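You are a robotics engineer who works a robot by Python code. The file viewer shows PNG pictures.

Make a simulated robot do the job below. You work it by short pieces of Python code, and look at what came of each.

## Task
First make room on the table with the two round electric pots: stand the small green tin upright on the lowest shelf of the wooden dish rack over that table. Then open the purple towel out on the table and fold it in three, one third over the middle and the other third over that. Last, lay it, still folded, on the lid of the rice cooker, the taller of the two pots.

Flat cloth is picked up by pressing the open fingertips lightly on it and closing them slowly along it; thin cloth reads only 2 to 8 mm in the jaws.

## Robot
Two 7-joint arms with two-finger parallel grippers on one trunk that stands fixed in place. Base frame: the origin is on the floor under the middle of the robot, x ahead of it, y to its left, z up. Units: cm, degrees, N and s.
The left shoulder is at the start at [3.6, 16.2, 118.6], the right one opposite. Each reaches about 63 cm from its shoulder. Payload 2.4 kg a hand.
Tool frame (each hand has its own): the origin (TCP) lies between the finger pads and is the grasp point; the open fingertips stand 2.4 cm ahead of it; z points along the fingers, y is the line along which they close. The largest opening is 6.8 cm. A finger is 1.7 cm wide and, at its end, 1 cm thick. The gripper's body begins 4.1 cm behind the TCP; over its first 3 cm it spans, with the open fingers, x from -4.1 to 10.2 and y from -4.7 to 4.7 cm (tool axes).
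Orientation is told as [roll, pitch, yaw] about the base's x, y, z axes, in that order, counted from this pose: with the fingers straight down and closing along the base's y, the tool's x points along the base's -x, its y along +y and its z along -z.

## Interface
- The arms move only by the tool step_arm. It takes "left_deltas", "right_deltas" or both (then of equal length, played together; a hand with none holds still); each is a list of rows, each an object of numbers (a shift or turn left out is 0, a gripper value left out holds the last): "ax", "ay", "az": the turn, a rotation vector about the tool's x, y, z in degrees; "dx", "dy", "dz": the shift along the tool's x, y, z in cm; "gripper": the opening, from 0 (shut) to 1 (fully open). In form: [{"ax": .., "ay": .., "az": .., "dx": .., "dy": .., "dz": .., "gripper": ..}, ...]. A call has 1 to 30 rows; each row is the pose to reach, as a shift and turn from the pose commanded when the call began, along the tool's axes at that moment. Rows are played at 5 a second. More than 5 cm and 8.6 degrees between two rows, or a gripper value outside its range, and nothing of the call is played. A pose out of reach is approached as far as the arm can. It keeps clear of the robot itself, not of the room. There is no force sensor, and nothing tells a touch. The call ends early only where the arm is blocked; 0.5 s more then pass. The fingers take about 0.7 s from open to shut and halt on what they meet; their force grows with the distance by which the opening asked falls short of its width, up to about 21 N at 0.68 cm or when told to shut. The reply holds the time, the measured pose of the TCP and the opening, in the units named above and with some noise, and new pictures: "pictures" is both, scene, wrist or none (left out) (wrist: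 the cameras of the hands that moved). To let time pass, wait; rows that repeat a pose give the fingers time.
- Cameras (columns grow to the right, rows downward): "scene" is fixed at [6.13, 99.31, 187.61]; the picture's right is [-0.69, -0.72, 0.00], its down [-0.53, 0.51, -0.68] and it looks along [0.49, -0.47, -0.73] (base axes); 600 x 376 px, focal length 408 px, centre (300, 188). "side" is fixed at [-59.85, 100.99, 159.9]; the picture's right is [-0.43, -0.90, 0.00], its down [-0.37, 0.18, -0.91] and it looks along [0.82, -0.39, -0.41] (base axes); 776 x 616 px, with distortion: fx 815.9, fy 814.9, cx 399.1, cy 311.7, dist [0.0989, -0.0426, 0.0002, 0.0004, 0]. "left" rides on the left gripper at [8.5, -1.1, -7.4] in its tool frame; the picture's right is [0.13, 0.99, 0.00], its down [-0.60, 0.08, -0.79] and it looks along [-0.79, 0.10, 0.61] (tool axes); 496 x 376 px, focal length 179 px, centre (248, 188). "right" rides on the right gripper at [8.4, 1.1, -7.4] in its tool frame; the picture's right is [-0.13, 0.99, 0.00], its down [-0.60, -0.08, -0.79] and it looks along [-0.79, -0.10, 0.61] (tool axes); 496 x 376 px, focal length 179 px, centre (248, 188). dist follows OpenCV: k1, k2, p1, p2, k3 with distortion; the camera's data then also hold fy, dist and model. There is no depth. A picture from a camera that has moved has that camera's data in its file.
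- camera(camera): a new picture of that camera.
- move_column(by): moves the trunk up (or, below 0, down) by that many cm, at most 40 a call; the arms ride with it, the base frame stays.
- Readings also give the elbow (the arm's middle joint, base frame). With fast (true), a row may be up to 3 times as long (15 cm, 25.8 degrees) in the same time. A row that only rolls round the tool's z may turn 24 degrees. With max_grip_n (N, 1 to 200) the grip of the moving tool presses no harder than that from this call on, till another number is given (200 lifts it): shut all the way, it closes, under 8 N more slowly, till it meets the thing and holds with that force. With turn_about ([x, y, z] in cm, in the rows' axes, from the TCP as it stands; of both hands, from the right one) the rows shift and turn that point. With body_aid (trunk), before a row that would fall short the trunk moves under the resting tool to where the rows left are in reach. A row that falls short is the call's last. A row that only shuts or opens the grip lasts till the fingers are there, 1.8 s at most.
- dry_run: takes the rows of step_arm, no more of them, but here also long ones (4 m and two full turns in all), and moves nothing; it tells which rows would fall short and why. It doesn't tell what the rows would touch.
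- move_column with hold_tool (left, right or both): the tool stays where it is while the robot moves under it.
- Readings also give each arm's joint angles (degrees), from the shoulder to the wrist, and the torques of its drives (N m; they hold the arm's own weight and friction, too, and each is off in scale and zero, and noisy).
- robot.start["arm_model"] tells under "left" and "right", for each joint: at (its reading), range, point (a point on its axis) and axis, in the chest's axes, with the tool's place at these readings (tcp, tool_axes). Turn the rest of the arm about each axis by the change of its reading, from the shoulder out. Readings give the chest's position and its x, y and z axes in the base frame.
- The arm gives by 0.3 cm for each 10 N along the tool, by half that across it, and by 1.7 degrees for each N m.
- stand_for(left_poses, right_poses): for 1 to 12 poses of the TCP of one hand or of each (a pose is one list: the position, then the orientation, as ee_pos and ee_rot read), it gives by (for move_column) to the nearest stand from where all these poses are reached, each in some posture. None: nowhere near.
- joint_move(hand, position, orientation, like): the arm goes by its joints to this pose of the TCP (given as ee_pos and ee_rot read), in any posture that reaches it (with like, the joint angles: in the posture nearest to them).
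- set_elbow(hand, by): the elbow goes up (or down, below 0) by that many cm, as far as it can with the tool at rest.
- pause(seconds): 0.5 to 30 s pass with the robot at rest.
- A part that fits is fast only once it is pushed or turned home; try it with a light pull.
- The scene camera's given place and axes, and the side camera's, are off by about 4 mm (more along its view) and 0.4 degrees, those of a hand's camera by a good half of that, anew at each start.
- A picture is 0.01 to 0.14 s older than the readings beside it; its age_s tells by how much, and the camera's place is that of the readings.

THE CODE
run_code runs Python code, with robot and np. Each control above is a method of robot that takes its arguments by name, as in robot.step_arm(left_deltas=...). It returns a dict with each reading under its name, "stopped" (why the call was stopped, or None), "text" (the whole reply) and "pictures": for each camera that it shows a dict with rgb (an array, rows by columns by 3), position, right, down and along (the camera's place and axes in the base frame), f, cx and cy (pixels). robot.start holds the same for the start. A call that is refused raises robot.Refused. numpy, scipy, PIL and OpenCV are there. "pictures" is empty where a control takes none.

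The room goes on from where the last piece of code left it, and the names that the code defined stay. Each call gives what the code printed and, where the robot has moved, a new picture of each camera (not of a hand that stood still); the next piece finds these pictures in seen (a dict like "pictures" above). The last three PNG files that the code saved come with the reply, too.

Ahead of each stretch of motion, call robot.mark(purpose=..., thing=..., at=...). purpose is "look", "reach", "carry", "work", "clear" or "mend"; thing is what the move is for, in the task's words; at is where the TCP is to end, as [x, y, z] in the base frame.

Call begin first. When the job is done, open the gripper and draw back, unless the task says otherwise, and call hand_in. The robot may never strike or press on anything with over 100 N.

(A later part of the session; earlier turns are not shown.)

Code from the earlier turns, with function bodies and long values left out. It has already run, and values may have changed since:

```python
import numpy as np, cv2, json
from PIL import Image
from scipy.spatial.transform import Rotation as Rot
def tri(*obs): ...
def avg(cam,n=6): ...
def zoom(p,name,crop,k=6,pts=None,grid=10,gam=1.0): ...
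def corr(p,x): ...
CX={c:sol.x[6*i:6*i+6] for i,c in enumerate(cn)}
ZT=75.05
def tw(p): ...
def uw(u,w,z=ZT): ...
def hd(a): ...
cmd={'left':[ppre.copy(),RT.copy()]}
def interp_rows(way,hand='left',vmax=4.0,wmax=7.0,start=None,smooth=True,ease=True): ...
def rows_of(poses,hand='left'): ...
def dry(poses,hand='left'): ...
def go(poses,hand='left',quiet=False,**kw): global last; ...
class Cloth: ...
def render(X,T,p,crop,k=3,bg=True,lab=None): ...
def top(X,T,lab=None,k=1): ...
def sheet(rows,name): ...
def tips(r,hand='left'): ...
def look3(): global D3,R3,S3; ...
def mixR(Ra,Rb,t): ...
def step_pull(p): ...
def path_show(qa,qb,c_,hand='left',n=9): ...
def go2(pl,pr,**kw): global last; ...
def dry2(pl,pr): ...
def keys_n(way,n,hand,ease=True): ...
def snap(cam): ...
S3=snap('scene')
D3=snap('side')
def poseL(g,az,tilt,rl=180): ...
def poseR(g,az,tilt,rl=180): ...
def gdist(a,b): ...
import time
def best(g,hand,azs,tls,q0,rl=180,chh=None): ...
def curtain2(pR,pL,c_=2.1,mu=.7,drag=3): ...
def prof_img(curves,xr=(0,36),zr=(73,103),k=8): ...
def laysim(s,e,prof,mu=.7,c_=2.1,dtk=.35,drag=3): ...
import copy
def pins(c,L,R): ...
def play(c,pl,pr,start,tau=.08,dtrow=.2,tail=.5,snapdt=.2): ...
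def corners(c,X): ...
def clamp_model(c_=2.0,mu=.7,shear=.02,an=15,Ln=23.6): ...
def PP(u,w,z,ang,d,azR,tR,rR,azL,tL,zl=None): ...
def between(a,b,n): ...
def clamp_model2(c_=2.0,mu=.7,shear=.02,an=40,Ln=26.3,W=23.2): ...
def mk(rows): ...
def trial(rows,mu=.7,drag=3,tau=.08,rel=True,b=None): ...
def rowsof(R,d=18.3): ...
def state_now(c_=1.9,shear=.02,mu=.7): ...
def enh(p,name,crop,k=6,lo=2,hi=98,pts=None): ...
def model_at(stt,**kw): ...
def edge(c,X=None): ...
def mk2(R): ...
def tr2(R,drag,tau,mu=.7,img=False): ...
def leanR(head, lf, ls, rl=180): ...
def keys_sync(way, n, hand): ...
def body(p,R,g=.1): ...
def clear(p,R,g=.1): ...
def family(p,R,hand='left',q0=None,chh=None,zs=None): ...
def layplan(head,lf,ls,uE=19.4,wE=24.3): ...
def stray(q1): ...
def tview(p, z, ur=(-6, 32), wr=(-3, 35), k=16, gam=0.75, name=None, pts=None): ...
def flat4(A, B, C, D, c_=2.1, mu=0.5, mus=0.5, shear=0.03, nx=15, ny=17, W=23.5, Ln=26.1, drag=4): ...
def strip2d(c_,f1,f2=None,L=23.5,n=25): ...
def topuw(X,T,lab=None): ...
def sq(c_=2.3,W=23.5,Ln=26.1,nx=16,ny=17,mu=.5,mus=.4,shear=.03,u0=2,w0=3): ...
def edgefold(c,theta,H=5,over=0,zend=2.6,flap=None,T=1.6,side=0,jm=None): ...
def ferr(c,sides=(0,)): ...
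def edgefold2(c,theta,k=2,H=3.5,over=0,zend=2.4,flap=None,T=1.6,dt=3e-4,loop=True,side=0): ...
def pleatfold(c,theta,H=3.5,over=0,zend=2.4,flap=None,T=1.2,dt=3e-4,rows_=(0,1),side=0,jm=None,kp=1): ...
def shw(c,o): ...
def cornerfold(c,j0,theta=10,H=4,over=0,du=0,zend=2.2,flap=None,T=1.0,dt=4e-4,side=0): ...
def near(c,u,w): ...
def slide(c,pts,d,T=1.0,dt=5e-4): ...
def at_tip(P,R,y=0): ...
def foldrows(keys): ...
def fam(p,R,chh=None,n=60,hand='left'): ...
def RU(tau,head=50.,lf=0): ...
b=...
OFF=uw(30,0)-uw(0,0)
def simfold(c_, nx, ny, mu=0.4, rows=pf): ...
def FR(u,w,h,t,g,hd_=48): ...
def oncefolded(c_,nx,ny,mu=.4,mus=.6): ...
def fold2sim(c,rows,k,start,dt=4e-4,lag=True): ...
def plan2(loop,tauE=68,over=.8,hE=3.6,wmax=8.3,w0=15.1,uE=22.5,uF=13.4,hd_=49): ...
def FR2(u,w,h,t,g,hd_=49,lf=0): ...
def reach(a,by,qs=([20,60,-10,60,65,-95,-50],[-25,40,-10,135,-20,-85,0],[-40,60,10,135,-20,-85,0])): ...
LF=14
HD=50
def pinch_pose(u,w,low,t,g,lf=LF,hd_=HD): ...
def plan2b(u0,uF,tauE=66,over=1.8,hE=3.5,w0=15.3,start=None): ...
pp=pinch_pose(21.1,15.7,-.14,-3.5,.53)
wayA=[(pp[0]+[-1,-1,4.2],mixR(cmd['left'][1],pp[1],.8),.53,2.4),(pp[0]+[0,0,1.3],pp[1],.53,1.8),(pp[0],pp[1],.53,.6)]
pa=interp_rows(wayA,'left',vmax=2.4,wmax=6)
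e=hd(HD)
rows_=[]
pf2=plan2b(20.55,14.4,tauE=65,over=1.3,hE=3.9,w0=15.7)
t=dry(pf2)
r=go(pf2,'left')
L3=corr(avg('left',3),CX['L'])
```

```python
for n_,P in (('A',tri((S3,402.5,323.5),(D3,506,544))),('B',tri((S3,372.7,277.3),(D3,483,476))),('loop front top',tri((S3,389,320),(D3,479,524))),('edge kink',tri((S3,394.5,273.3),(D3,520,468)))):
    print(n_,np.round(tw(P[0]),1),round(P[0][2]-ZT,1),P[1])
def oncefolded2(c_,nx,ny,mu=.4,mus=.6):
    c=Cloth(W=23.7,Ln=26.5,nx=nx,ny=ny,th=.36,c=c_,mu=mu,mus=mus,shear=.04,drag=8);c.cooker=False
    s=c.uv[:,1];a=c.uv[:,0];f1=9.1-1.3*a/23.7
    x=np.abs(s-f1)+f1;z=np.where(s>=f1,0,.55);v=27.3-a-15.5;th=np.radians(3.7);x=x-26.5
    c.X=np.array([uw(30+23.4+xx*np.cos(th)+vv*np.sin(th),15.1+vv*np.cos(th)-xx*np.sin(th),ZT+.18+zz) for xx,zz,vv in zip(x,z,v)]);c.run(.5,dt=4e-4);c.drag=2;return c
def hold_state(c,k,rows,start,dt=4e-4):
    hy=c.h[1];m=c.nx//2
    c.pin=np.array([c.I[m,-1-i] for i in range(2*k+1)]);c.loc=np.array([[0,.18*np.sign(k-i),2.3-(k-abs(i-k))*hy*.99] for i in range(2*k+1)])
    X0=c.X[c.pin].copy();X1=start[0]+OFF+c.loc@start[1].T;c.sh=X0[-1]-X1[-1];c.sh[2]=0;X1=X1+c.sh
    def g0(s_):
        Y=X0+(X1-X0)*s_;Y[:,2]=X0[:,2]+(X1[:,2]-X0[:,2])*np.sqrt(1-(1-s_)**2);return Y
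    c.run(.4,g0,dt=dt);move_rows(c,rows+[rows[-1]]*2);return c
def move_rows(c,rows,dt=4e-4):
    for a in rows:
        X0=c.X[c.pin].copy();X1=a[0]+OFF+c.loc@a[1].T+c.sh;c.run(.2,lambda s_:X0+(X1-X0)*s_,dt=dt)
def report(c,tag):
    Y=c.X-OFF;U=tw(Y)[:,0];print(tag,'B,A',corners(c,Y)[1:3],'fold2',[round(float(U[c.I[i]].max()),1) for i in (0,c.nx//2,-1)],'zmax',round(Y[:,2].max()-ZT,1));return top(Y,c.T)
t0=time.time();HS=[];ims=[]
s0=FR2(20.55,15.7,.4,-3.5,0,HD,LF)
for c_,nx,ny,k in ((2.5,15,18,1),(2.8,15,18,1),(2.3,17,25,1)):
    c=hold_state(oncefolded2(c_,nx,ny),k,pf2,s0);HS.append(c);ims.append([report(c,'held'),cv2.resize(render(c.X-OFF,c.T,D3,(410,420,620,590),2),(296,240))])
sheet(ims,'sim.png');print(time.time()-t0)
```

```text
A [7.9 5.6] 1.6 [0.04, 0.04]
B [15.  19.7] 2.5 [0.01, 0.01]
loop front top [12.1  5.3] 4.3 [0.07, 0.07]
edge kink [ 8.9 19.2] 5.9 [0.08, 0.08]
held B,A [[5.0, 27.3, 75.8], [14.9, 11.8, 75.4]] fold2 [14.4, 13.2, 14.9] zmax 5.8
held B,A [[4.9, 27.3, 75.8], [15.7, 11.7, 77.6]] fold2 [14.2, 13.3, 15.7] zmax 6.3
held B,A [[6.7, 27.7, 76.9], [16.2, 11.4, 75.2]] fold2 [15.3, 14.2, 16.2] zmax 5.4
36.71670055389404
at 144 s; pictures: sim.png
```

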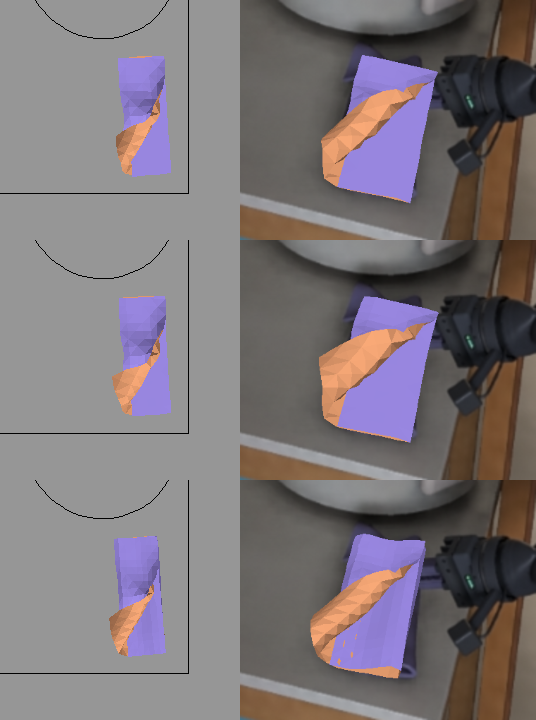

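```python
pE,RE=pf2[-1][:2];tipE=pE+2.4*RE[:,2]
def var(du=0,dw=0,dz=0,yaw=0,pitch=0,roll=0,n=4):
    out=[]
    for f in np.linspace(0,1,n+1)[1:]:
        R=Rot.from_euler('z',yaw*f,degrees=True).as_matrix()@Rot.from_rotvec(hd(HD-90)*np.radians(pitch*f)).as_matrix()@Rot.from_rotvec(hd(HD)*np.radians(roll*f)).as_matrix()@RE
        out.append((tipE+(uw(du,dw)-uw(0,0)+[0,0,dz])*f-2.4*R[:,2],R,0))
    return out
t0=time.time();ims=[]
for ci in (1,2):
    row=[]
    for tag,kw in (('plain',None),('toward',dict(dw=-2.5)),('yaw+',dict(yaw=40,n=5)),('pull',dict(du=-1.5,dz=-1))):
        c=copy.deepcopy(HS[ci])
        if kw: rr=var(**kw);move_rows(c,rr+[rr[-1]])
        row.append(top(c.X-OFF,c.T)[:, 60:200]);c.pin=None;c.run(.8,dt=4e-4);row.append(report(c,tag)[:,60:200])
    ims.append(row)
sheet(ims,'sim.png');print(time.time()-t0)
```

```text
plain B,A [[5.2, 28.1, 75.7], [4.0, 4.5, 75.7]] fold2 [14.4, 13.9, 13.2] zmax 0.9
toward B,A [[5.2, 28.0, 75.7], [3.9, 4.4, 75.7]] fold2 [14.4, 13.8, 13.1] zmax 0.9
yaw+ B,A [[5.2, 28.2, 75.7], [3.9, 4.6, 75.7]] fold2 [14.4, 13.9, 13.1] zmax 0.9
pull B,A [[5.2, 28.2, 75.7], [3.9, 4.6, 75.7]] fold2 [14.4, 13.8, 13.1] zmax 0.9
plain B,A [[7.3, 28.2, 76.4], [5.0, 4.6, 75.9]] fold2 [15.3, 14.5, 13.7] zmax 1.7
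toward B,A [[4.3, 24.9, 75.5], [10.3, 2.0, 75.2]] fold2 [13.6, 14.5, 16.0] zmax 1.9
yaw+ B,A [[6.7, 28.0, 76.8], [5.0, 4.4, 76.0]] fold2 [15.3, 14.5, 13.8] zmax 1.8
pull B,A [[4.7, 27.2, 75.5], [5.3, 3.5, 75.8]] fold2 [14.1, 13.7, 13.8] zmax 2.0
65.72993922233582
at 144 s; pictures: sim.png
```

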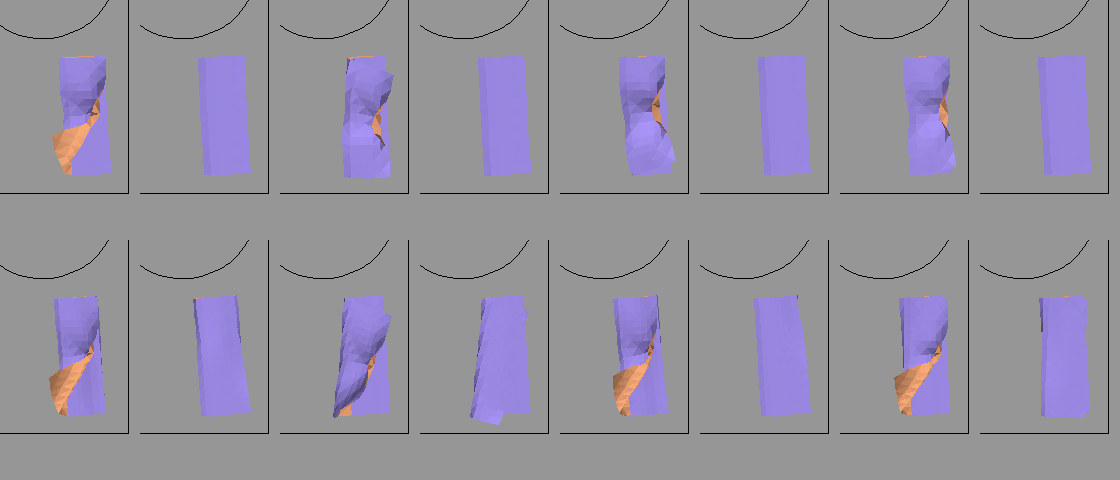

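```python
rr=var(du=-1.2,dw=.2,dz=-.5,yaw=-28,n=5)
def release_rows(p,R,g=.62,back=4.2):
    tip=p+2.4*R[:,2];up=R[:,1]*np.sign(R[2,1]);b=-np.array([R[0,2],R[1,2],0]);b/=np.linalg.norm(b);h=g*3.4-.2
    return [(p+up*h*.5,R,g*.5),(p+up*h,R,g),(p+up*h+b*.2,R,g),(p+up*h+b*1.2,R,g),(p+up*h+b*2.7+[0,0,.1],R,g),(p+up*h+b*back+[0,0,.5],R,g)]
rl=release_rows(*rr[-1][:2])
print(dry(rr+rl));print([clear(*a) for a in (rr[-1],rl[1],rl[-1])])
cam=body(*rr[-1][:2])[2];print(np.round(np.c_[tw(cam),cam[:,2]-ZT],1).tolist())
```

```text
every row is in reach
[{'tipz': np.float64(2.41), 'bodyz': np.float64(1.6), 'cook': np.float64(15.4), 'xmax': np.float64(29.4)}, {'tipz': np.float64(2.23), 'bodyz': np.float64(3.3), 'cook': np.float64(14.2), 'xmax': np.float64(31.0)}, {'tipz': np.float64(2.73), 'bodyz': np.float64(3.8), 'cook': np.float64(17.8), 'xmax': np.float64(26.8)}]
[[3.5, 6.0, 3.6], [1.3, 4.3, 4.9], [5.7, 6.9, 8.7], [3.5, 5.2, 9.9], [5.2, 3.6, 3.3], [3.0, 1.9, 4.6], [7.4, 4.6, 8.4], [5.2, 2.9, 9.7]]
at 144 s; pictures: scene, side
```

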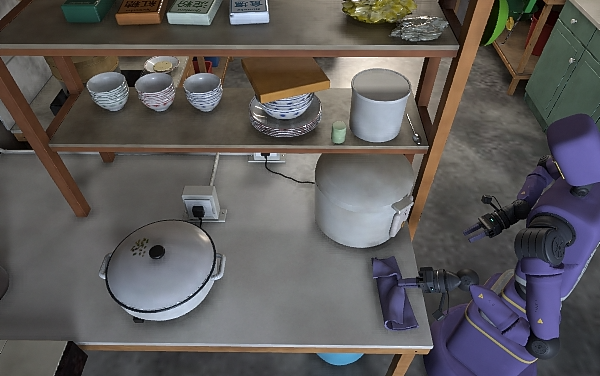

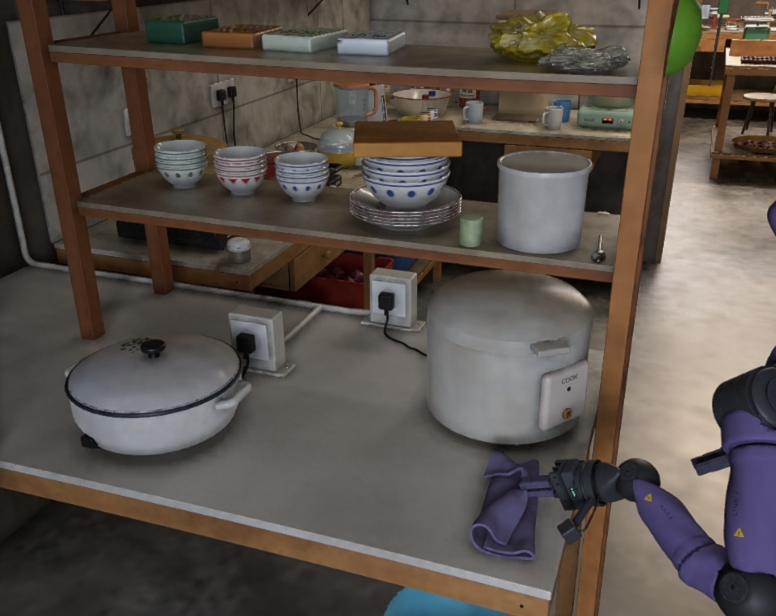

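```python
rr=var(du=-1.3,dw=.3,dz=-.4,yaw=-16,n=3);rl=release_rows(*rr[-1][:2]);t=dry(rr+rl);print(t)
assert 'every row' in dry(rr)
r=go(rr,'left')
look3(); L3=corr(avg('left',3),CX['L'])
zoom(S3,'s.png',(330,230,470,350),k=8,gam=.7);zoom(D3,'d.png',(410,420,620,590),k=5,gam=.7)
```

```text
left hand would fall short: row 9 (row 9: joint 4 at its end (1 is at the shoulder); short by 1.3 cm and 0.0 degrees; the last pose is in reach with the trunk moved by 5.0 cm; with body_aid the robot looks for a place from which the rows are in reach)
t 144.8 pos [26.82, 34.56, 79.64] err [0.04 0.02 0.11] 0.3 w 0.44 q [-50.2, 32.9, 31.1, 138.2, -5.2, -31.6, -28.8] tau [-1.48, 3.4, 3.37, 4.06, -0.28, 0.48, -0.08] elbow [-9.57, 30.66, 89.99] chest [4.21, 0.09, 102.19] stopped None
at 145 s; pictures: scene, left, side, s.png, d.png
```

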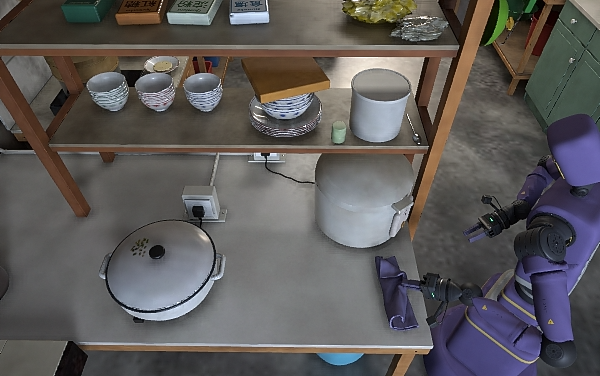

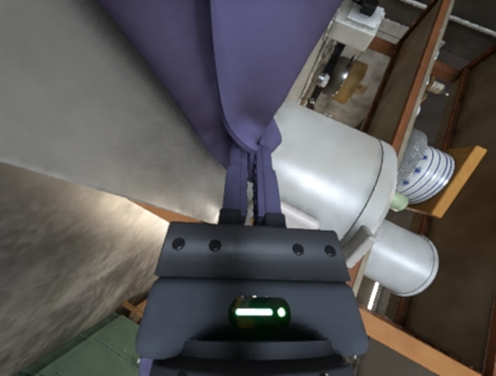

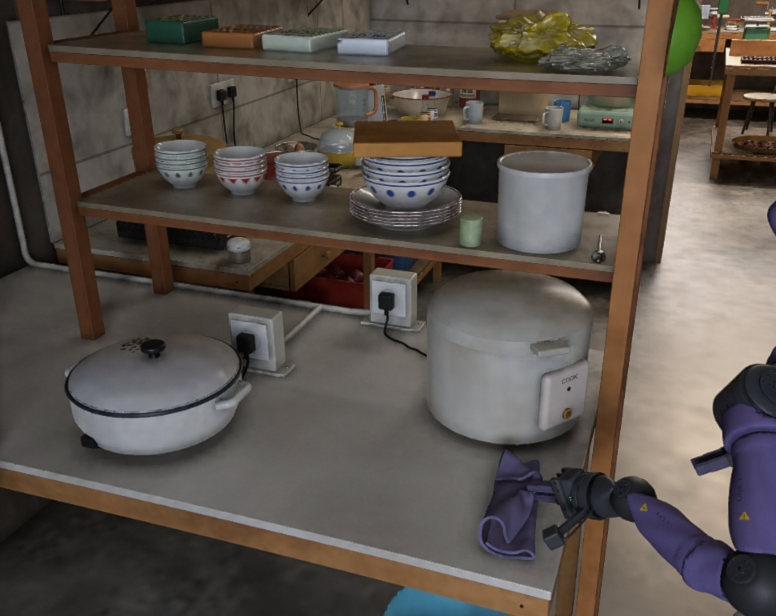

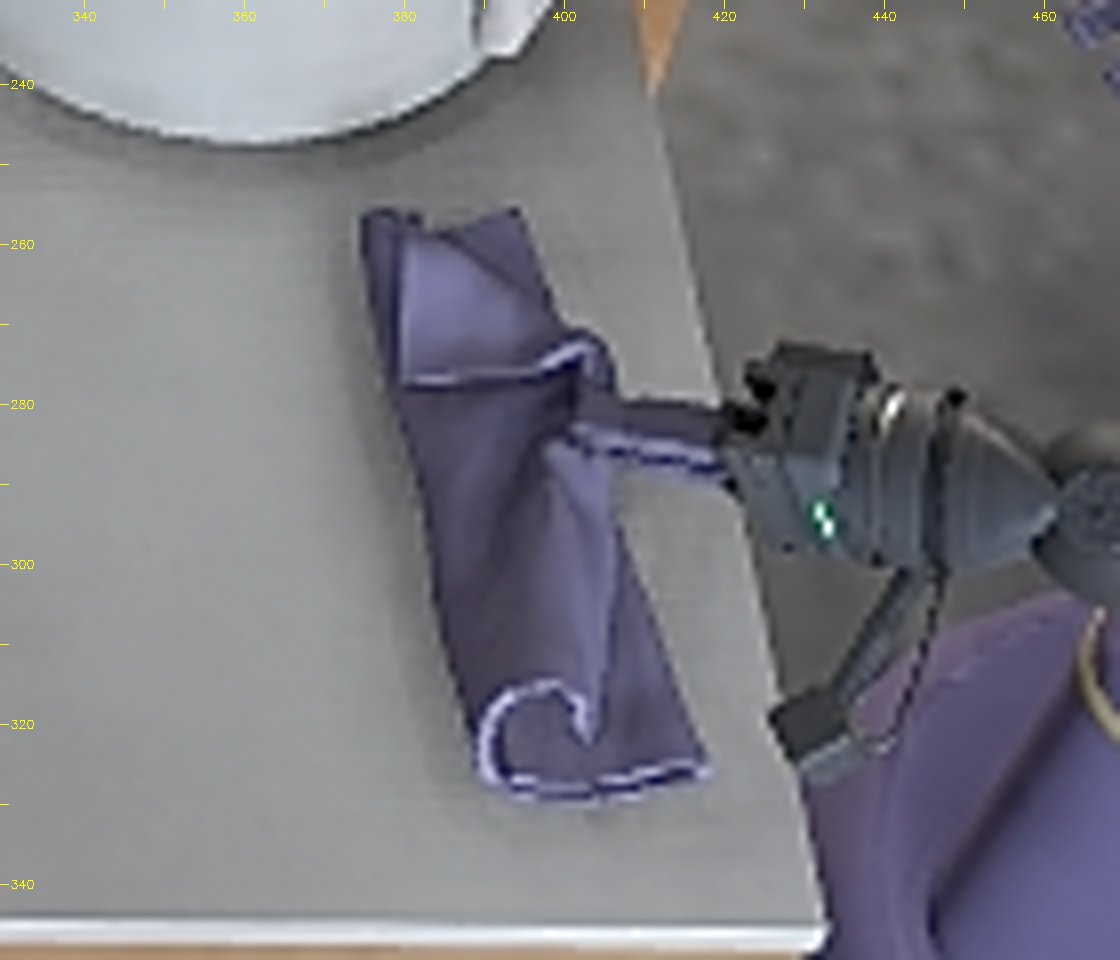

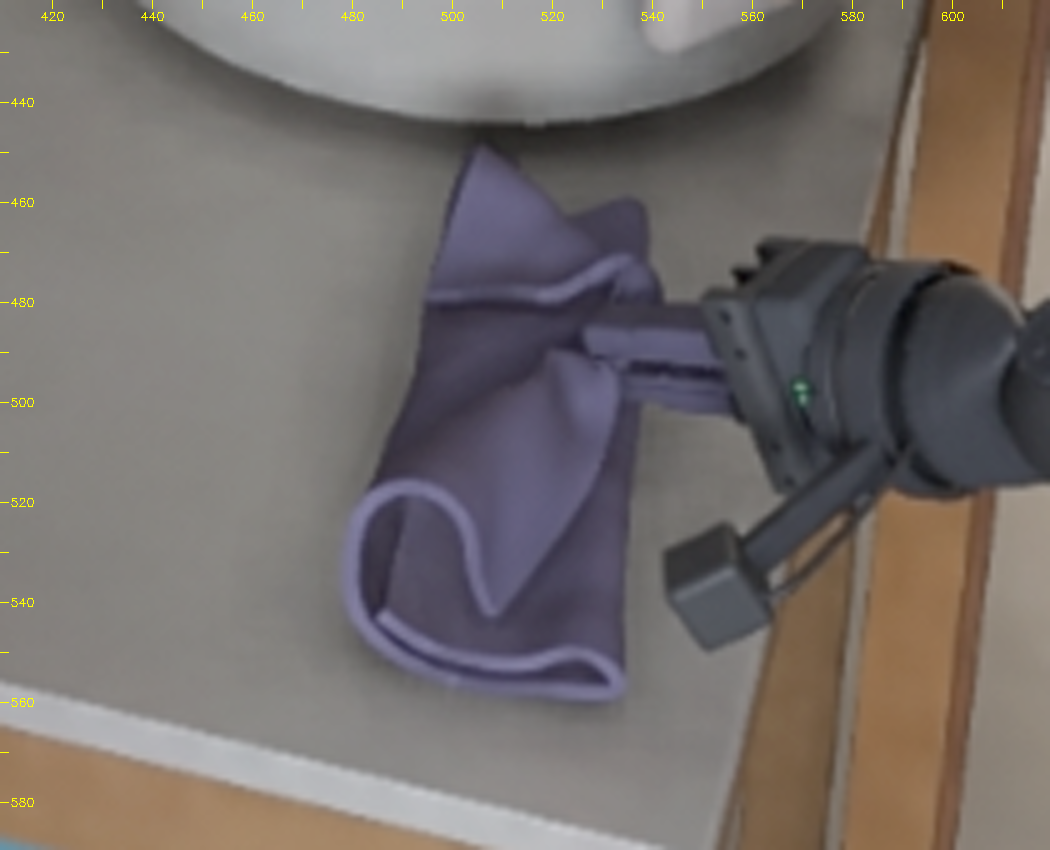

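```python
M={}
for n_,P in (('A',tri((S3,403,321.7),(D3,508,542.5))),('B',tri((S3,380,277.6),(D3,495,479.5))),('top',tri((S3,396,315),(D3,492,516.5))),('kink',tri((S3,402,272.5),(D3,534,472))),('far',tri((S3,380.5,256.5),(D3,506,448.5)))):
    M[n_]=P[0];print(n_,np.round(tw(P[0]),1),round(P[0][2]-ZT,1),P[1])
def guided(c_,nx,ny,mus,k=1,dt=4e-4):
    c=oncefolded2(c_,nx,ny,mus=mus);hy=c.h[1];m=c.nx//2
    gp=np.array([c.I[m,-1-i] for i in range(2*k+1)]);c.loc=np.array([[0,.18*np.sign(k-i),2.3-(k-abs(i-k))*hy*.99] for i in range(2*k+1)])
    c.pin=gp;X0=c.X[gp].copy();X1=s0[0]+OFF+c.loc@s0[1].T;c.sh=X0[-1]-X1[-1];c.sh[2]=0;c.sh[:2]*=0;
    def g0(s_):
        Y=X0+(X1-X0)*s_;Y[:,2]=X0[:,2]+(X1[:,2]-X0[:,2])*np.sqrt(1-(1-s_)**2);return Y
    c.run(.3,g0,dt=dt);move_rows(c,pf2[:4]);ex=np.array([c.I[-1,-1],c.I[0,-1]]);E0=c.X[ex].copy();E1=np.array([M['A'],M['B']])+OFF
    c.pin=np.r_[gp,ex];R_=pf2[4:]+rr
    for i,a in enumerate(R_+[R_[-1]]):
        f=min(1,(i+1)/(len(R_)-2));E=E0+(E1-E0)*f;E[0,2]+=6*np.sin(np.pi*f);E[1,2]+=1*np.sin(np.pi*f)
        X0=c.X[c.pin].copy();X1=np.vstack([a[0]+OFF+c.loc@a[1].T,E]);c.run(.15,lambda s_:X0+(X1-X0)*s_,dt=dt)
    c.pin=gp;c.drag=6;move_rows(c,[R_[-1]]*2);c.drag=2;return c
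def views(c): return [top(c.X-OFF,c.T)[:,60:200],cv2.resize(render(c.X-OFF,c.T,D3,(440,420,580,590),2),(198,240))]
t0=time.time();GS=[];row=[]
for c_,nx,ny,mus in ((3.0,15,18,1.0),(2.5,17,23,1.0)):
    c=guided(c_,nx,ny,mus);GS.append(c);report(c,'held');row+=views(c)
sheet([row],'sim.png');print(time.time()-t0)
```

```text
A [7.7 6.1] 1.5 [0.01, 0.01]
B [12.8 19.6] 2.5 [0.09, 0.09]
top [10.3  6.2] 5.6 [0.01, 0.01]
kink [ 6.6 19.8] 5.4 [0.02, 0.02]
far [12.4 25.5] 5.0 [0.14, 0.14]
held B,A [[3.9, 27.8, 75.4], [2.3, 6.8, 75.2]] fold2 [13.2, 12.3, 11.6] zmax 4.2
held B,A [[4.9, 28.3, 76.1], [3.5, 6.2, 75.5]] fold2 [13.9, 13.0, 12.2] zmax 4.2
27.963075160980225
at 145 s; pictures: sim.png
```

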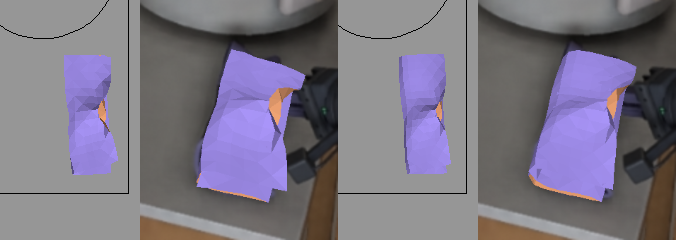

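```python
def rel(du=0,dw=0,dz=0,yaw=0,pitch=0,roll=0,n=4,g=0,base=None):
    p0,R0_=base or cmd['left'];tip=p0+2.4*R0_[:,2];out=[]
    for f in np.linspace(0,1,n+1)[1:]:
        R=Rot.from_euler('z',yaw*f,degrees=True).as_matrix()@Rot.from_rotvec(hd(HD-90)*np.radians(pitch*f)).as_matrix()@Rot.from_rotvec(hd(HD)*np.radians(roll*f)).as_matrix()@R0_
        out.append((tip+(uw(du,dw)-uw(0,0)+[0,0,dz])*f-2.4*R[:,2],R,g))
    return out
up=rel(du=2.6,dw=-.2,dz=3.4,yaw=12,pitch=28,n=5);t=dry(up);print(t,[clear(*a)['bodyz'] for a in up],up[-1][1][:,2])
b=body(*up[-1][:2]);print(np.round(np.c_[tw(b[1]),b[1][:,2]-ZT],1).tolist())
```

```text
Traceback (most recent call last):
  File "code149", line 7, in <module>
    up=rel(du=2.6,dw=-.2,dz=3.4,yaw=12,pitch=28,n=5);t=dry(up);print(t,[clear(*a)['bodyz'] for a in up],up[-1][1][:,2])
                                                       ~~~^^^^
  File "code16", line 34, in dry
    return robot.dry_run(**{hand+'_deltas':rows_of(poses,hand)})['text']
                                           ~~~~~~~^^^^^^^^^^^^
  File "code16", line 31, in rows_of
    p0,Rb=cmd[hand];return [rel(p0,Rb,p,R,g) for p,R,g in poses]
                            ~~~^^^^^^^^^^^^^
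  File "code149", line 4, in rel
    R=Rot.from_euler('z',yaw*f,degrees=True).as_matrix()@Rot.from_rotvec(hd(HD-90)*np.radians(pitch*f)).as_matrix()@Rot.from_rotvec(hd(HD)*np.radians(roll*f)).as_matrix()@R0_
      ~~~~~~~~~~~~~~^^^^^^^^^^^^^^^^^^^^^^^^
ValueError: Expected `angles` parameter to have shape (N, 1), got (3, 3).
at 145 s; pictures: none, as the robot has not moved
```

```python
def rel(p0,Rb,p,R,g=None):
    d_=Rb.T@(np.array(p,float)-p0);rv=np.degrees(Rot.from_matrix(Rb.T@R).as_rotvec())
    row=dict(dx=float(d_[0]),dy=float(d_[1]),dz=float(d_[2]),ax=float(rv[0]),ay=float(rv[1]),az=float(rv[2]))
    if g is not None: row['gripper']=float(np.clip(g,0,1))
    return row
def nudge(du=0,dw=0,dz=0,yaw=0,pitch=0,roll=0,n=4,g=0,base=None):
    p0,R0_=base or cmd['left'];tip=p0+2.4*R0_[:,2];out=[]
    for f in np.linspace(0,1,n+1)[1:]:
        R=Rot.from_euler('z',yaw*f,degrees=True).as_matrix()@Rot.from_rotvec(hd(HD-90)*np.radians(pitch*f)).as_matrix()@Rot.from_rotvec(hd(HD)*np.radians(roll*f)).as_matrix()@R0_
        out.append((tip+(uw(du,dw)-uw(0,0)+[0,0,dz])*f-2.4*R[:,2],R,g))
    return out
up=nudge(du=2.6,dw=-.2,dz=3.4,yaw=12,pitch=28,n=5);print(rows_of(up,'left')[-1]);t=dry(up);print(t,[float(clear(*a)['bodyz']) for a in up],up[-1][1][:,2],cmd['left'][1][:,2])
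b=body(*up[-1][:2]);print(np.round(np.c_[tw(b[1]),b[1][:,2]-ZT],1).tolist())
```

```text
{'dx': 0.3645857539786274, 'dy': 3.1221091959411837, 'dz': 0.9384621931622597, 'ax': -24.133774441592102, 'ay': 15.098887414278494, 'az': 10.710048741161271, 'gripper': 0.0}
every row is in reach [1.8, 1.9, 1.9, 1.9, 1.9] [0.83 0.55 0.  ] [ 0.86  0.29 -0.41]
[[2.3, 17.6, 1.9], [-0.7, 17.0, 1.9], [2.0, 18.9, 11.2], [-1.0, 18.3, 11.2], [3.2, 12.8, 2.6], [0.3, 12.2, 2.5], [3.0, 14.0, 11.9], [0.0, 13.4, 11.9], [-1.0, 18.9, 3.8], [-3.9, 18.3, 3.8], [-1.1, 19.6, 8.8], [-4.0, 19.0, 8.8]]
at 145 s; pictures: scene, side
```

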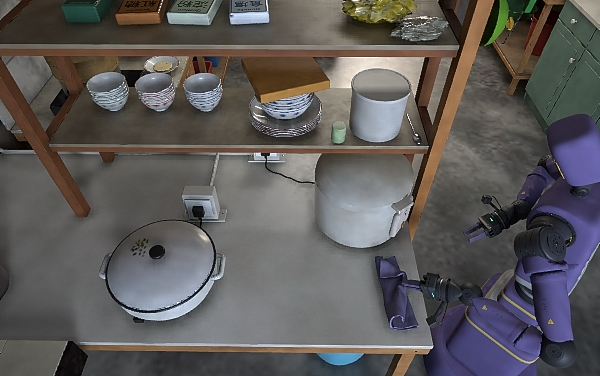

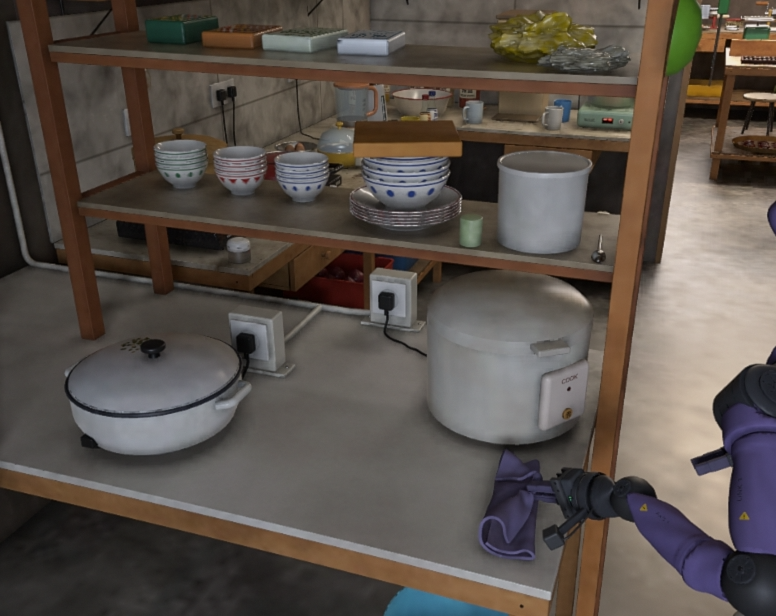

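```python
up=nudge(du=2.7,dw=-.2,dz=3.2,yaw=12,pitch=27,n=5)
robot.mark(purpose='work',thing='purple towel: turn the corners of the far third over',at=list(np.round(up[-1][0],1)))
r=go(up,'left')
look3(); L3=corr(avg('left',3),CX['L'])
zoom(S3,'s.png',(330,230,470,350),k=8,gam=.7);zoom(D3,'d.png',(410,420,620,590),k=5,gam=.7)
```

```text
t 146.1 pos [28.7, 35.93, 81.86] err [ 0.08 -0.03  0.08] 0.2 w 0.44 q [-27.4, 4.9, 26.9, 130.6, -42.9, -18.9, -35.9] tau [-0.22, 2.23, 1.61, 5.22, -0.31, 0.43, -0.03] elbow [-6.43, 19.39, 81.42] chest [4.1, 0.0, 102.14] stopped None
at 146 s; pictures: scene, left, side, s.png, d.png
```

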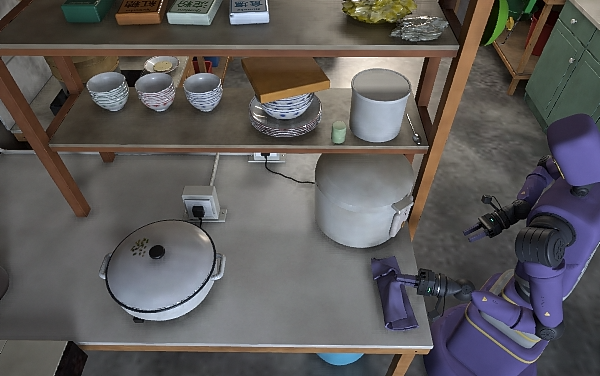

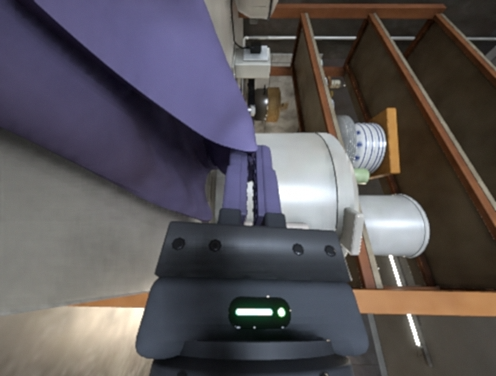

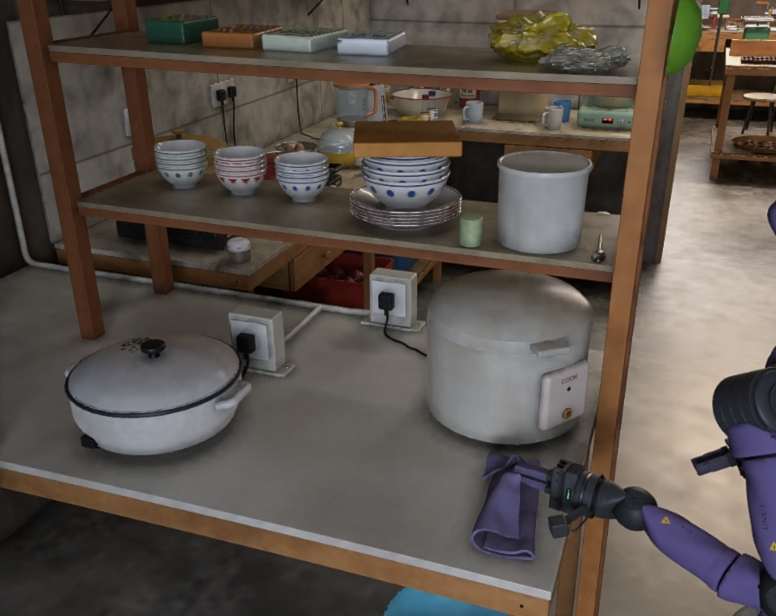

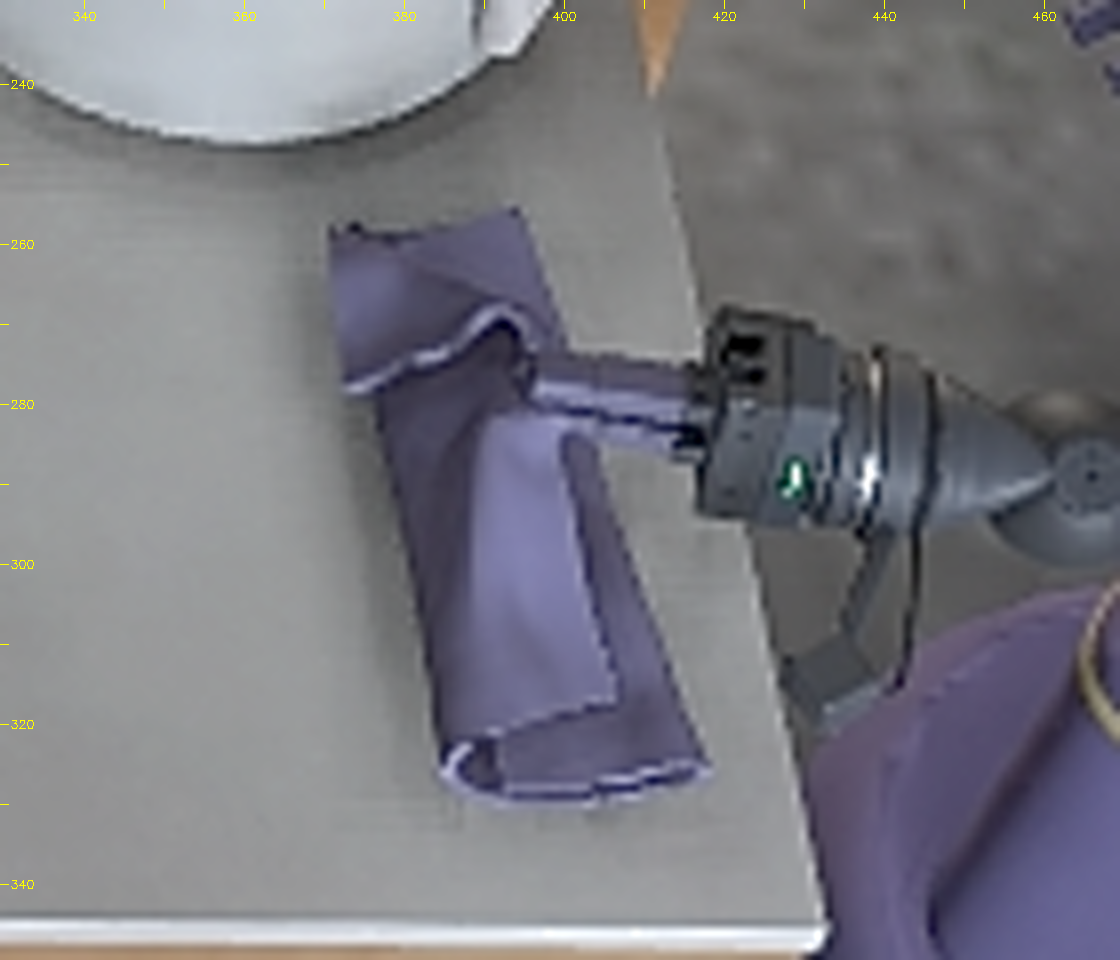

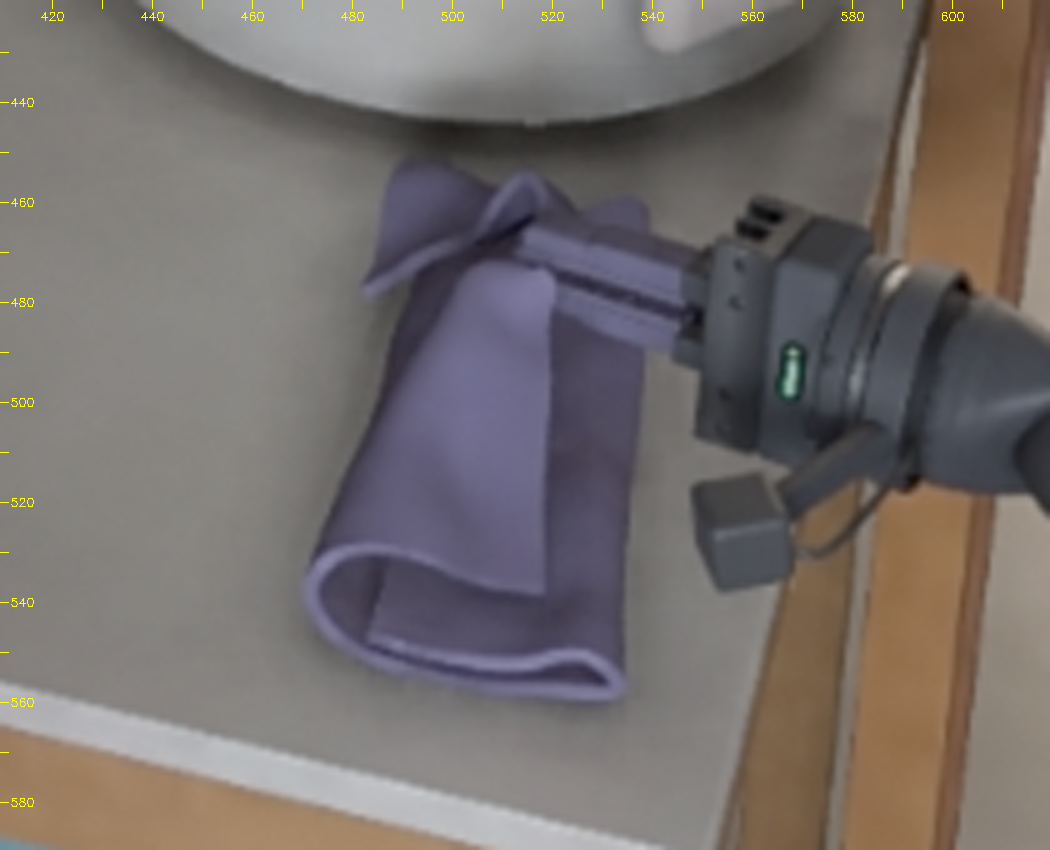

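```python
t0=time.time()
cU=copy.deepcopy(HS[2]);ru=nudge(du=1.4,dz=2.8,pitch=27,n=4,base=(pE,RE));move_rows(cU,ru+[ru[-1]]);bU=ru[-1][:2]
row=[report(cU,'up')[:,60:200]]
for tag,kw in (('roll+',dict(roll=45)),('roll-',dict(roll=-45)),('yaw+',dict(yaw=50)),('toward',dict(dw=-2.5)),('pitch',dict(pitch=35)),('away',dict(dw=2.5))):
    c=copy.deepcopy(cU);r_=nudge(n=4,base=bU,**kw);move_rows(c,r_+[r_[-1]]);row.append(report(c,tag)[:,60:200])
c=copy.deepcopy(cU);c.pin=None;c.run(.8,dt=4e-4);row.append(report(c,'release high')[:,60:200])
sheet([row],'sim.png');print(time.time()-t0)
print((Rot.from_rotvec(hd(HD)*np.radians(45)).as_matrix()@hd(HD-90)))
```

```text
up B,A [[6.6, 26.6, 77.0], [15.9, 11.6, 76.0]] fold2 [15.2, 13.9, 15.9] zmax 7.9
roll+ B,A [[5.9, 25.7, 75.8], [15.6, 12.1, 75.3]] fold2 [14.4, 13.9, 15.6] zmax 7.9
roll- B,A [[6.5, 26.0, 76.0], [15.8, 12.0, 76.1]] fold2 [15.1, 13.9, 15.8] zmax 8.0
yaw+ B,A [[6.6, 25.9, 75.9], [15.1, 12.3, 75.8]] fold2 [15.1, 13.9, 15.1] zmax 7.8
toward B,A [[4.4, 22.5, 75.6], [7.5, 4.3, 76.0]] fold2 [13.1, 13.8, 14.9] zmax 6.9
pitch B,A [[6.5, 26.0, 76.0], [16.5, 11.2, 77.4]] fold2 [15.2, 14.0, 16.5] zmax 7.8
away B,A [[6.6, 28.4, 75.9], [14.8, 13.6, 75.2]] fold2 [15.3, 13.6, 14.8] zmax 8.0
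release high B,A [[9.3, 27.1, 76.6], [9.7, 3.4, 75.8]] fold2 [16.3, 16.1, 16.0] zmax 2.1
34.453428745269775
[ 0.54 -0.45 -0.71]
at 146 s; pictures: sim.png
```

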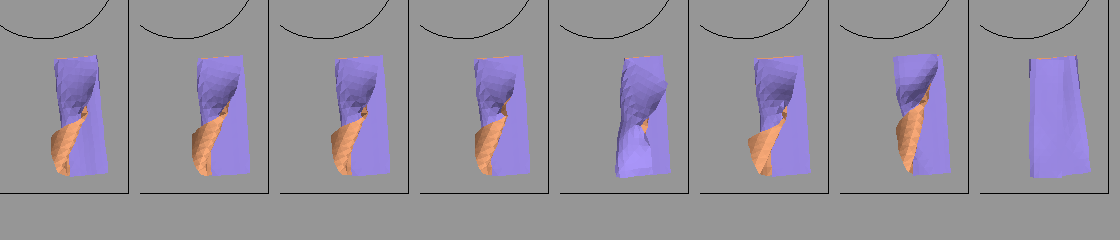

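```python
mv=nudge(du=-.2,dw=3.0,dz=-.6,pitch=-5,n=3);t=dry(mv);print(t,[float(clear(*a)['bodyz']) for a in mv]);assert 'every row' in t
r=go(mv,'left')
look3(); L3=corr(avg('left',3),CX['L'])
zoom(S3,'s.png',(330,230,470,350),k=8,gam=.7);zoom(D3,'d.png',(410,420,620,590),k=5,gam=.7)
```

```text
every row is in reach [1.8, 1.8, 1.8]
t 147.4 pos [30.6, 33.64, 81.31] err [-0.01 -0.06 -0.07] 0.4 w 0.44 q [-24.7, 8.6, 19.2, 132.9, -39.1, -30.5, -40.5] tau [-0.34, 2.97, 1.78, 4.81, -0.31, 0.66, 0.06] elbow [-5.01, 20.74, 80.76] chest [4.09, 0.02, 102.14] stopped None
at 148 s; pictures: scene, left, side, s.png, d.png
```

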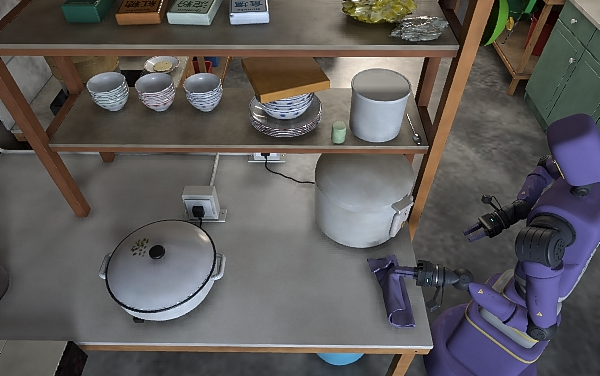

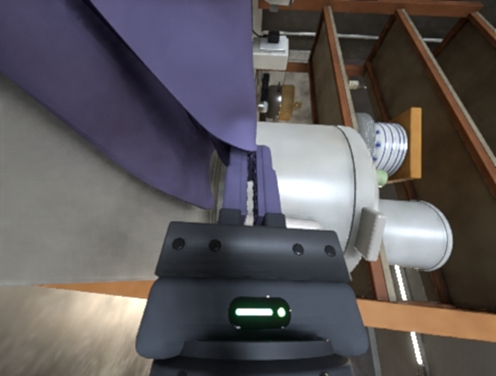

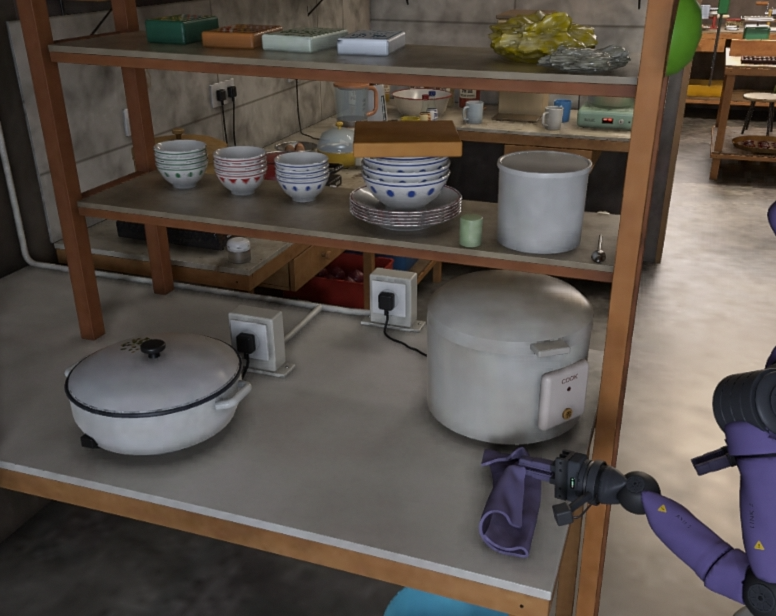

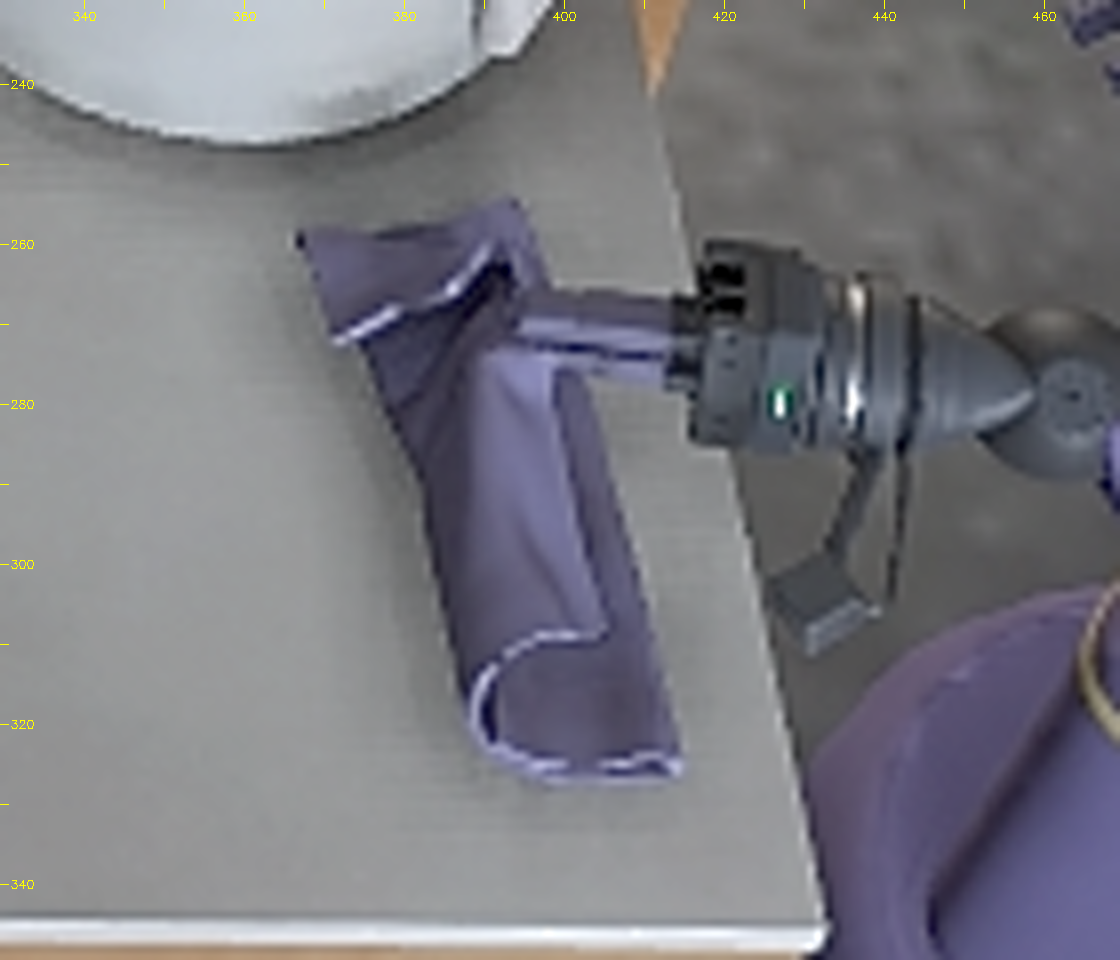

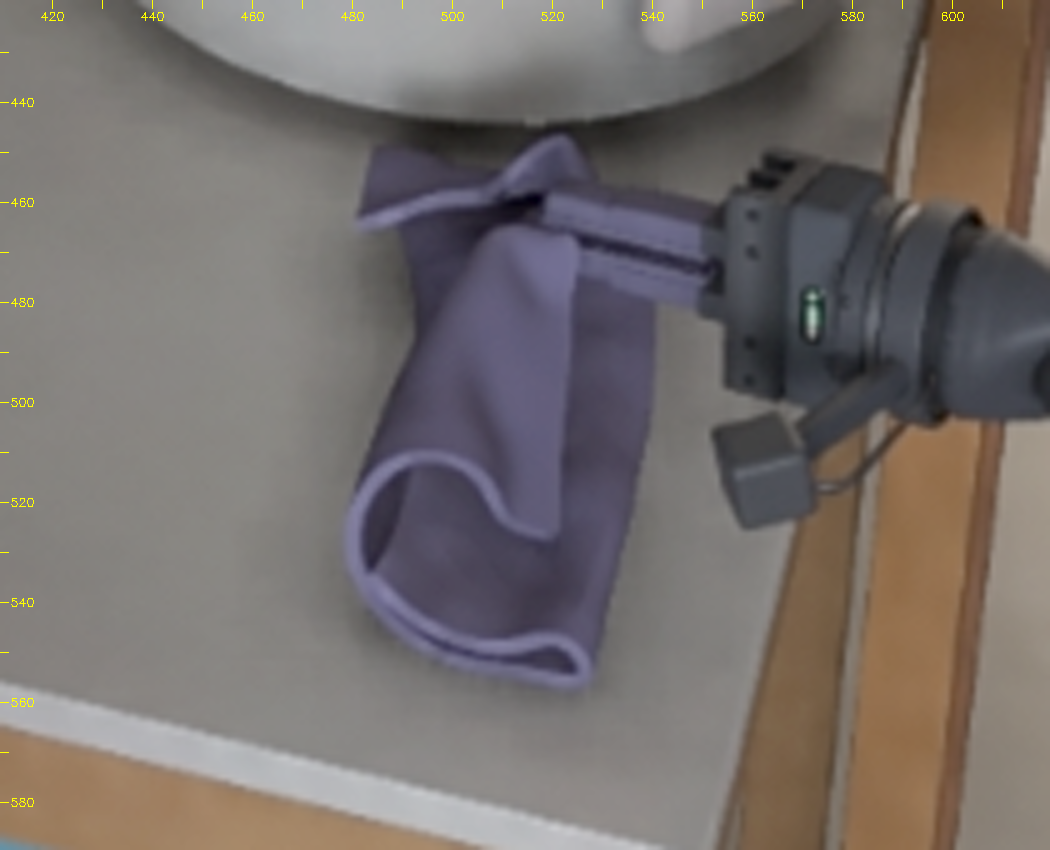

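```python
Image.fromarray(np.hstack([tview(S3,ZT+.6,k=20,ur=(-2,22)),tview(D3,ZT+.6,k=20,ur=(-2,22))])).save('t.png')
tip=cmd['left'][0]+2.4*cmd['left'][1][:,2];print(np.round(tw(tip),1),tip[2]-ZT)
m1=nudge(du=.1,dw=-2.6,dz=-.5,pitch=-6,n=2);m2=nudge(du=-1.3,dw=-.2,dz=-1.9,pitch=-15,yaw=-6,n=3,base=m1[-1][:2]);rl=release_rows(*m2[-1][:2],g=.66)
tip=m2[-1][0]+2.4*m2[-1][1][:,2];print(np.round(tw(tip),1),tip[2]-ZT,m2[-1][1][:,2],dry(m1+m2+rl),[float(clear(*a)['bodyz']) for a in m1+m2+rl])
```

```text
[ 8.9 20.1] 6.100000000000023
[ 7.7 17.3] 3.700000000000017 [ 0.81  0.39 -0.43] left hand would fall short: row 10, 11 (row 10: joint 4 at its end (1 is at the shoulder); short by 0.9 cm and 0.0 degrees; the last pose is in reach with the trunk moved by 5.0 cm; with body_aid the robot looks for a place from which the rows are in reach) [1.9, 2.1, 2.1, 2.2, 2.2, 3.2, 4.1, 4.1, 4.1, 4.2, 4.6]
at 148 s; pictures: scene, side, t.png
```

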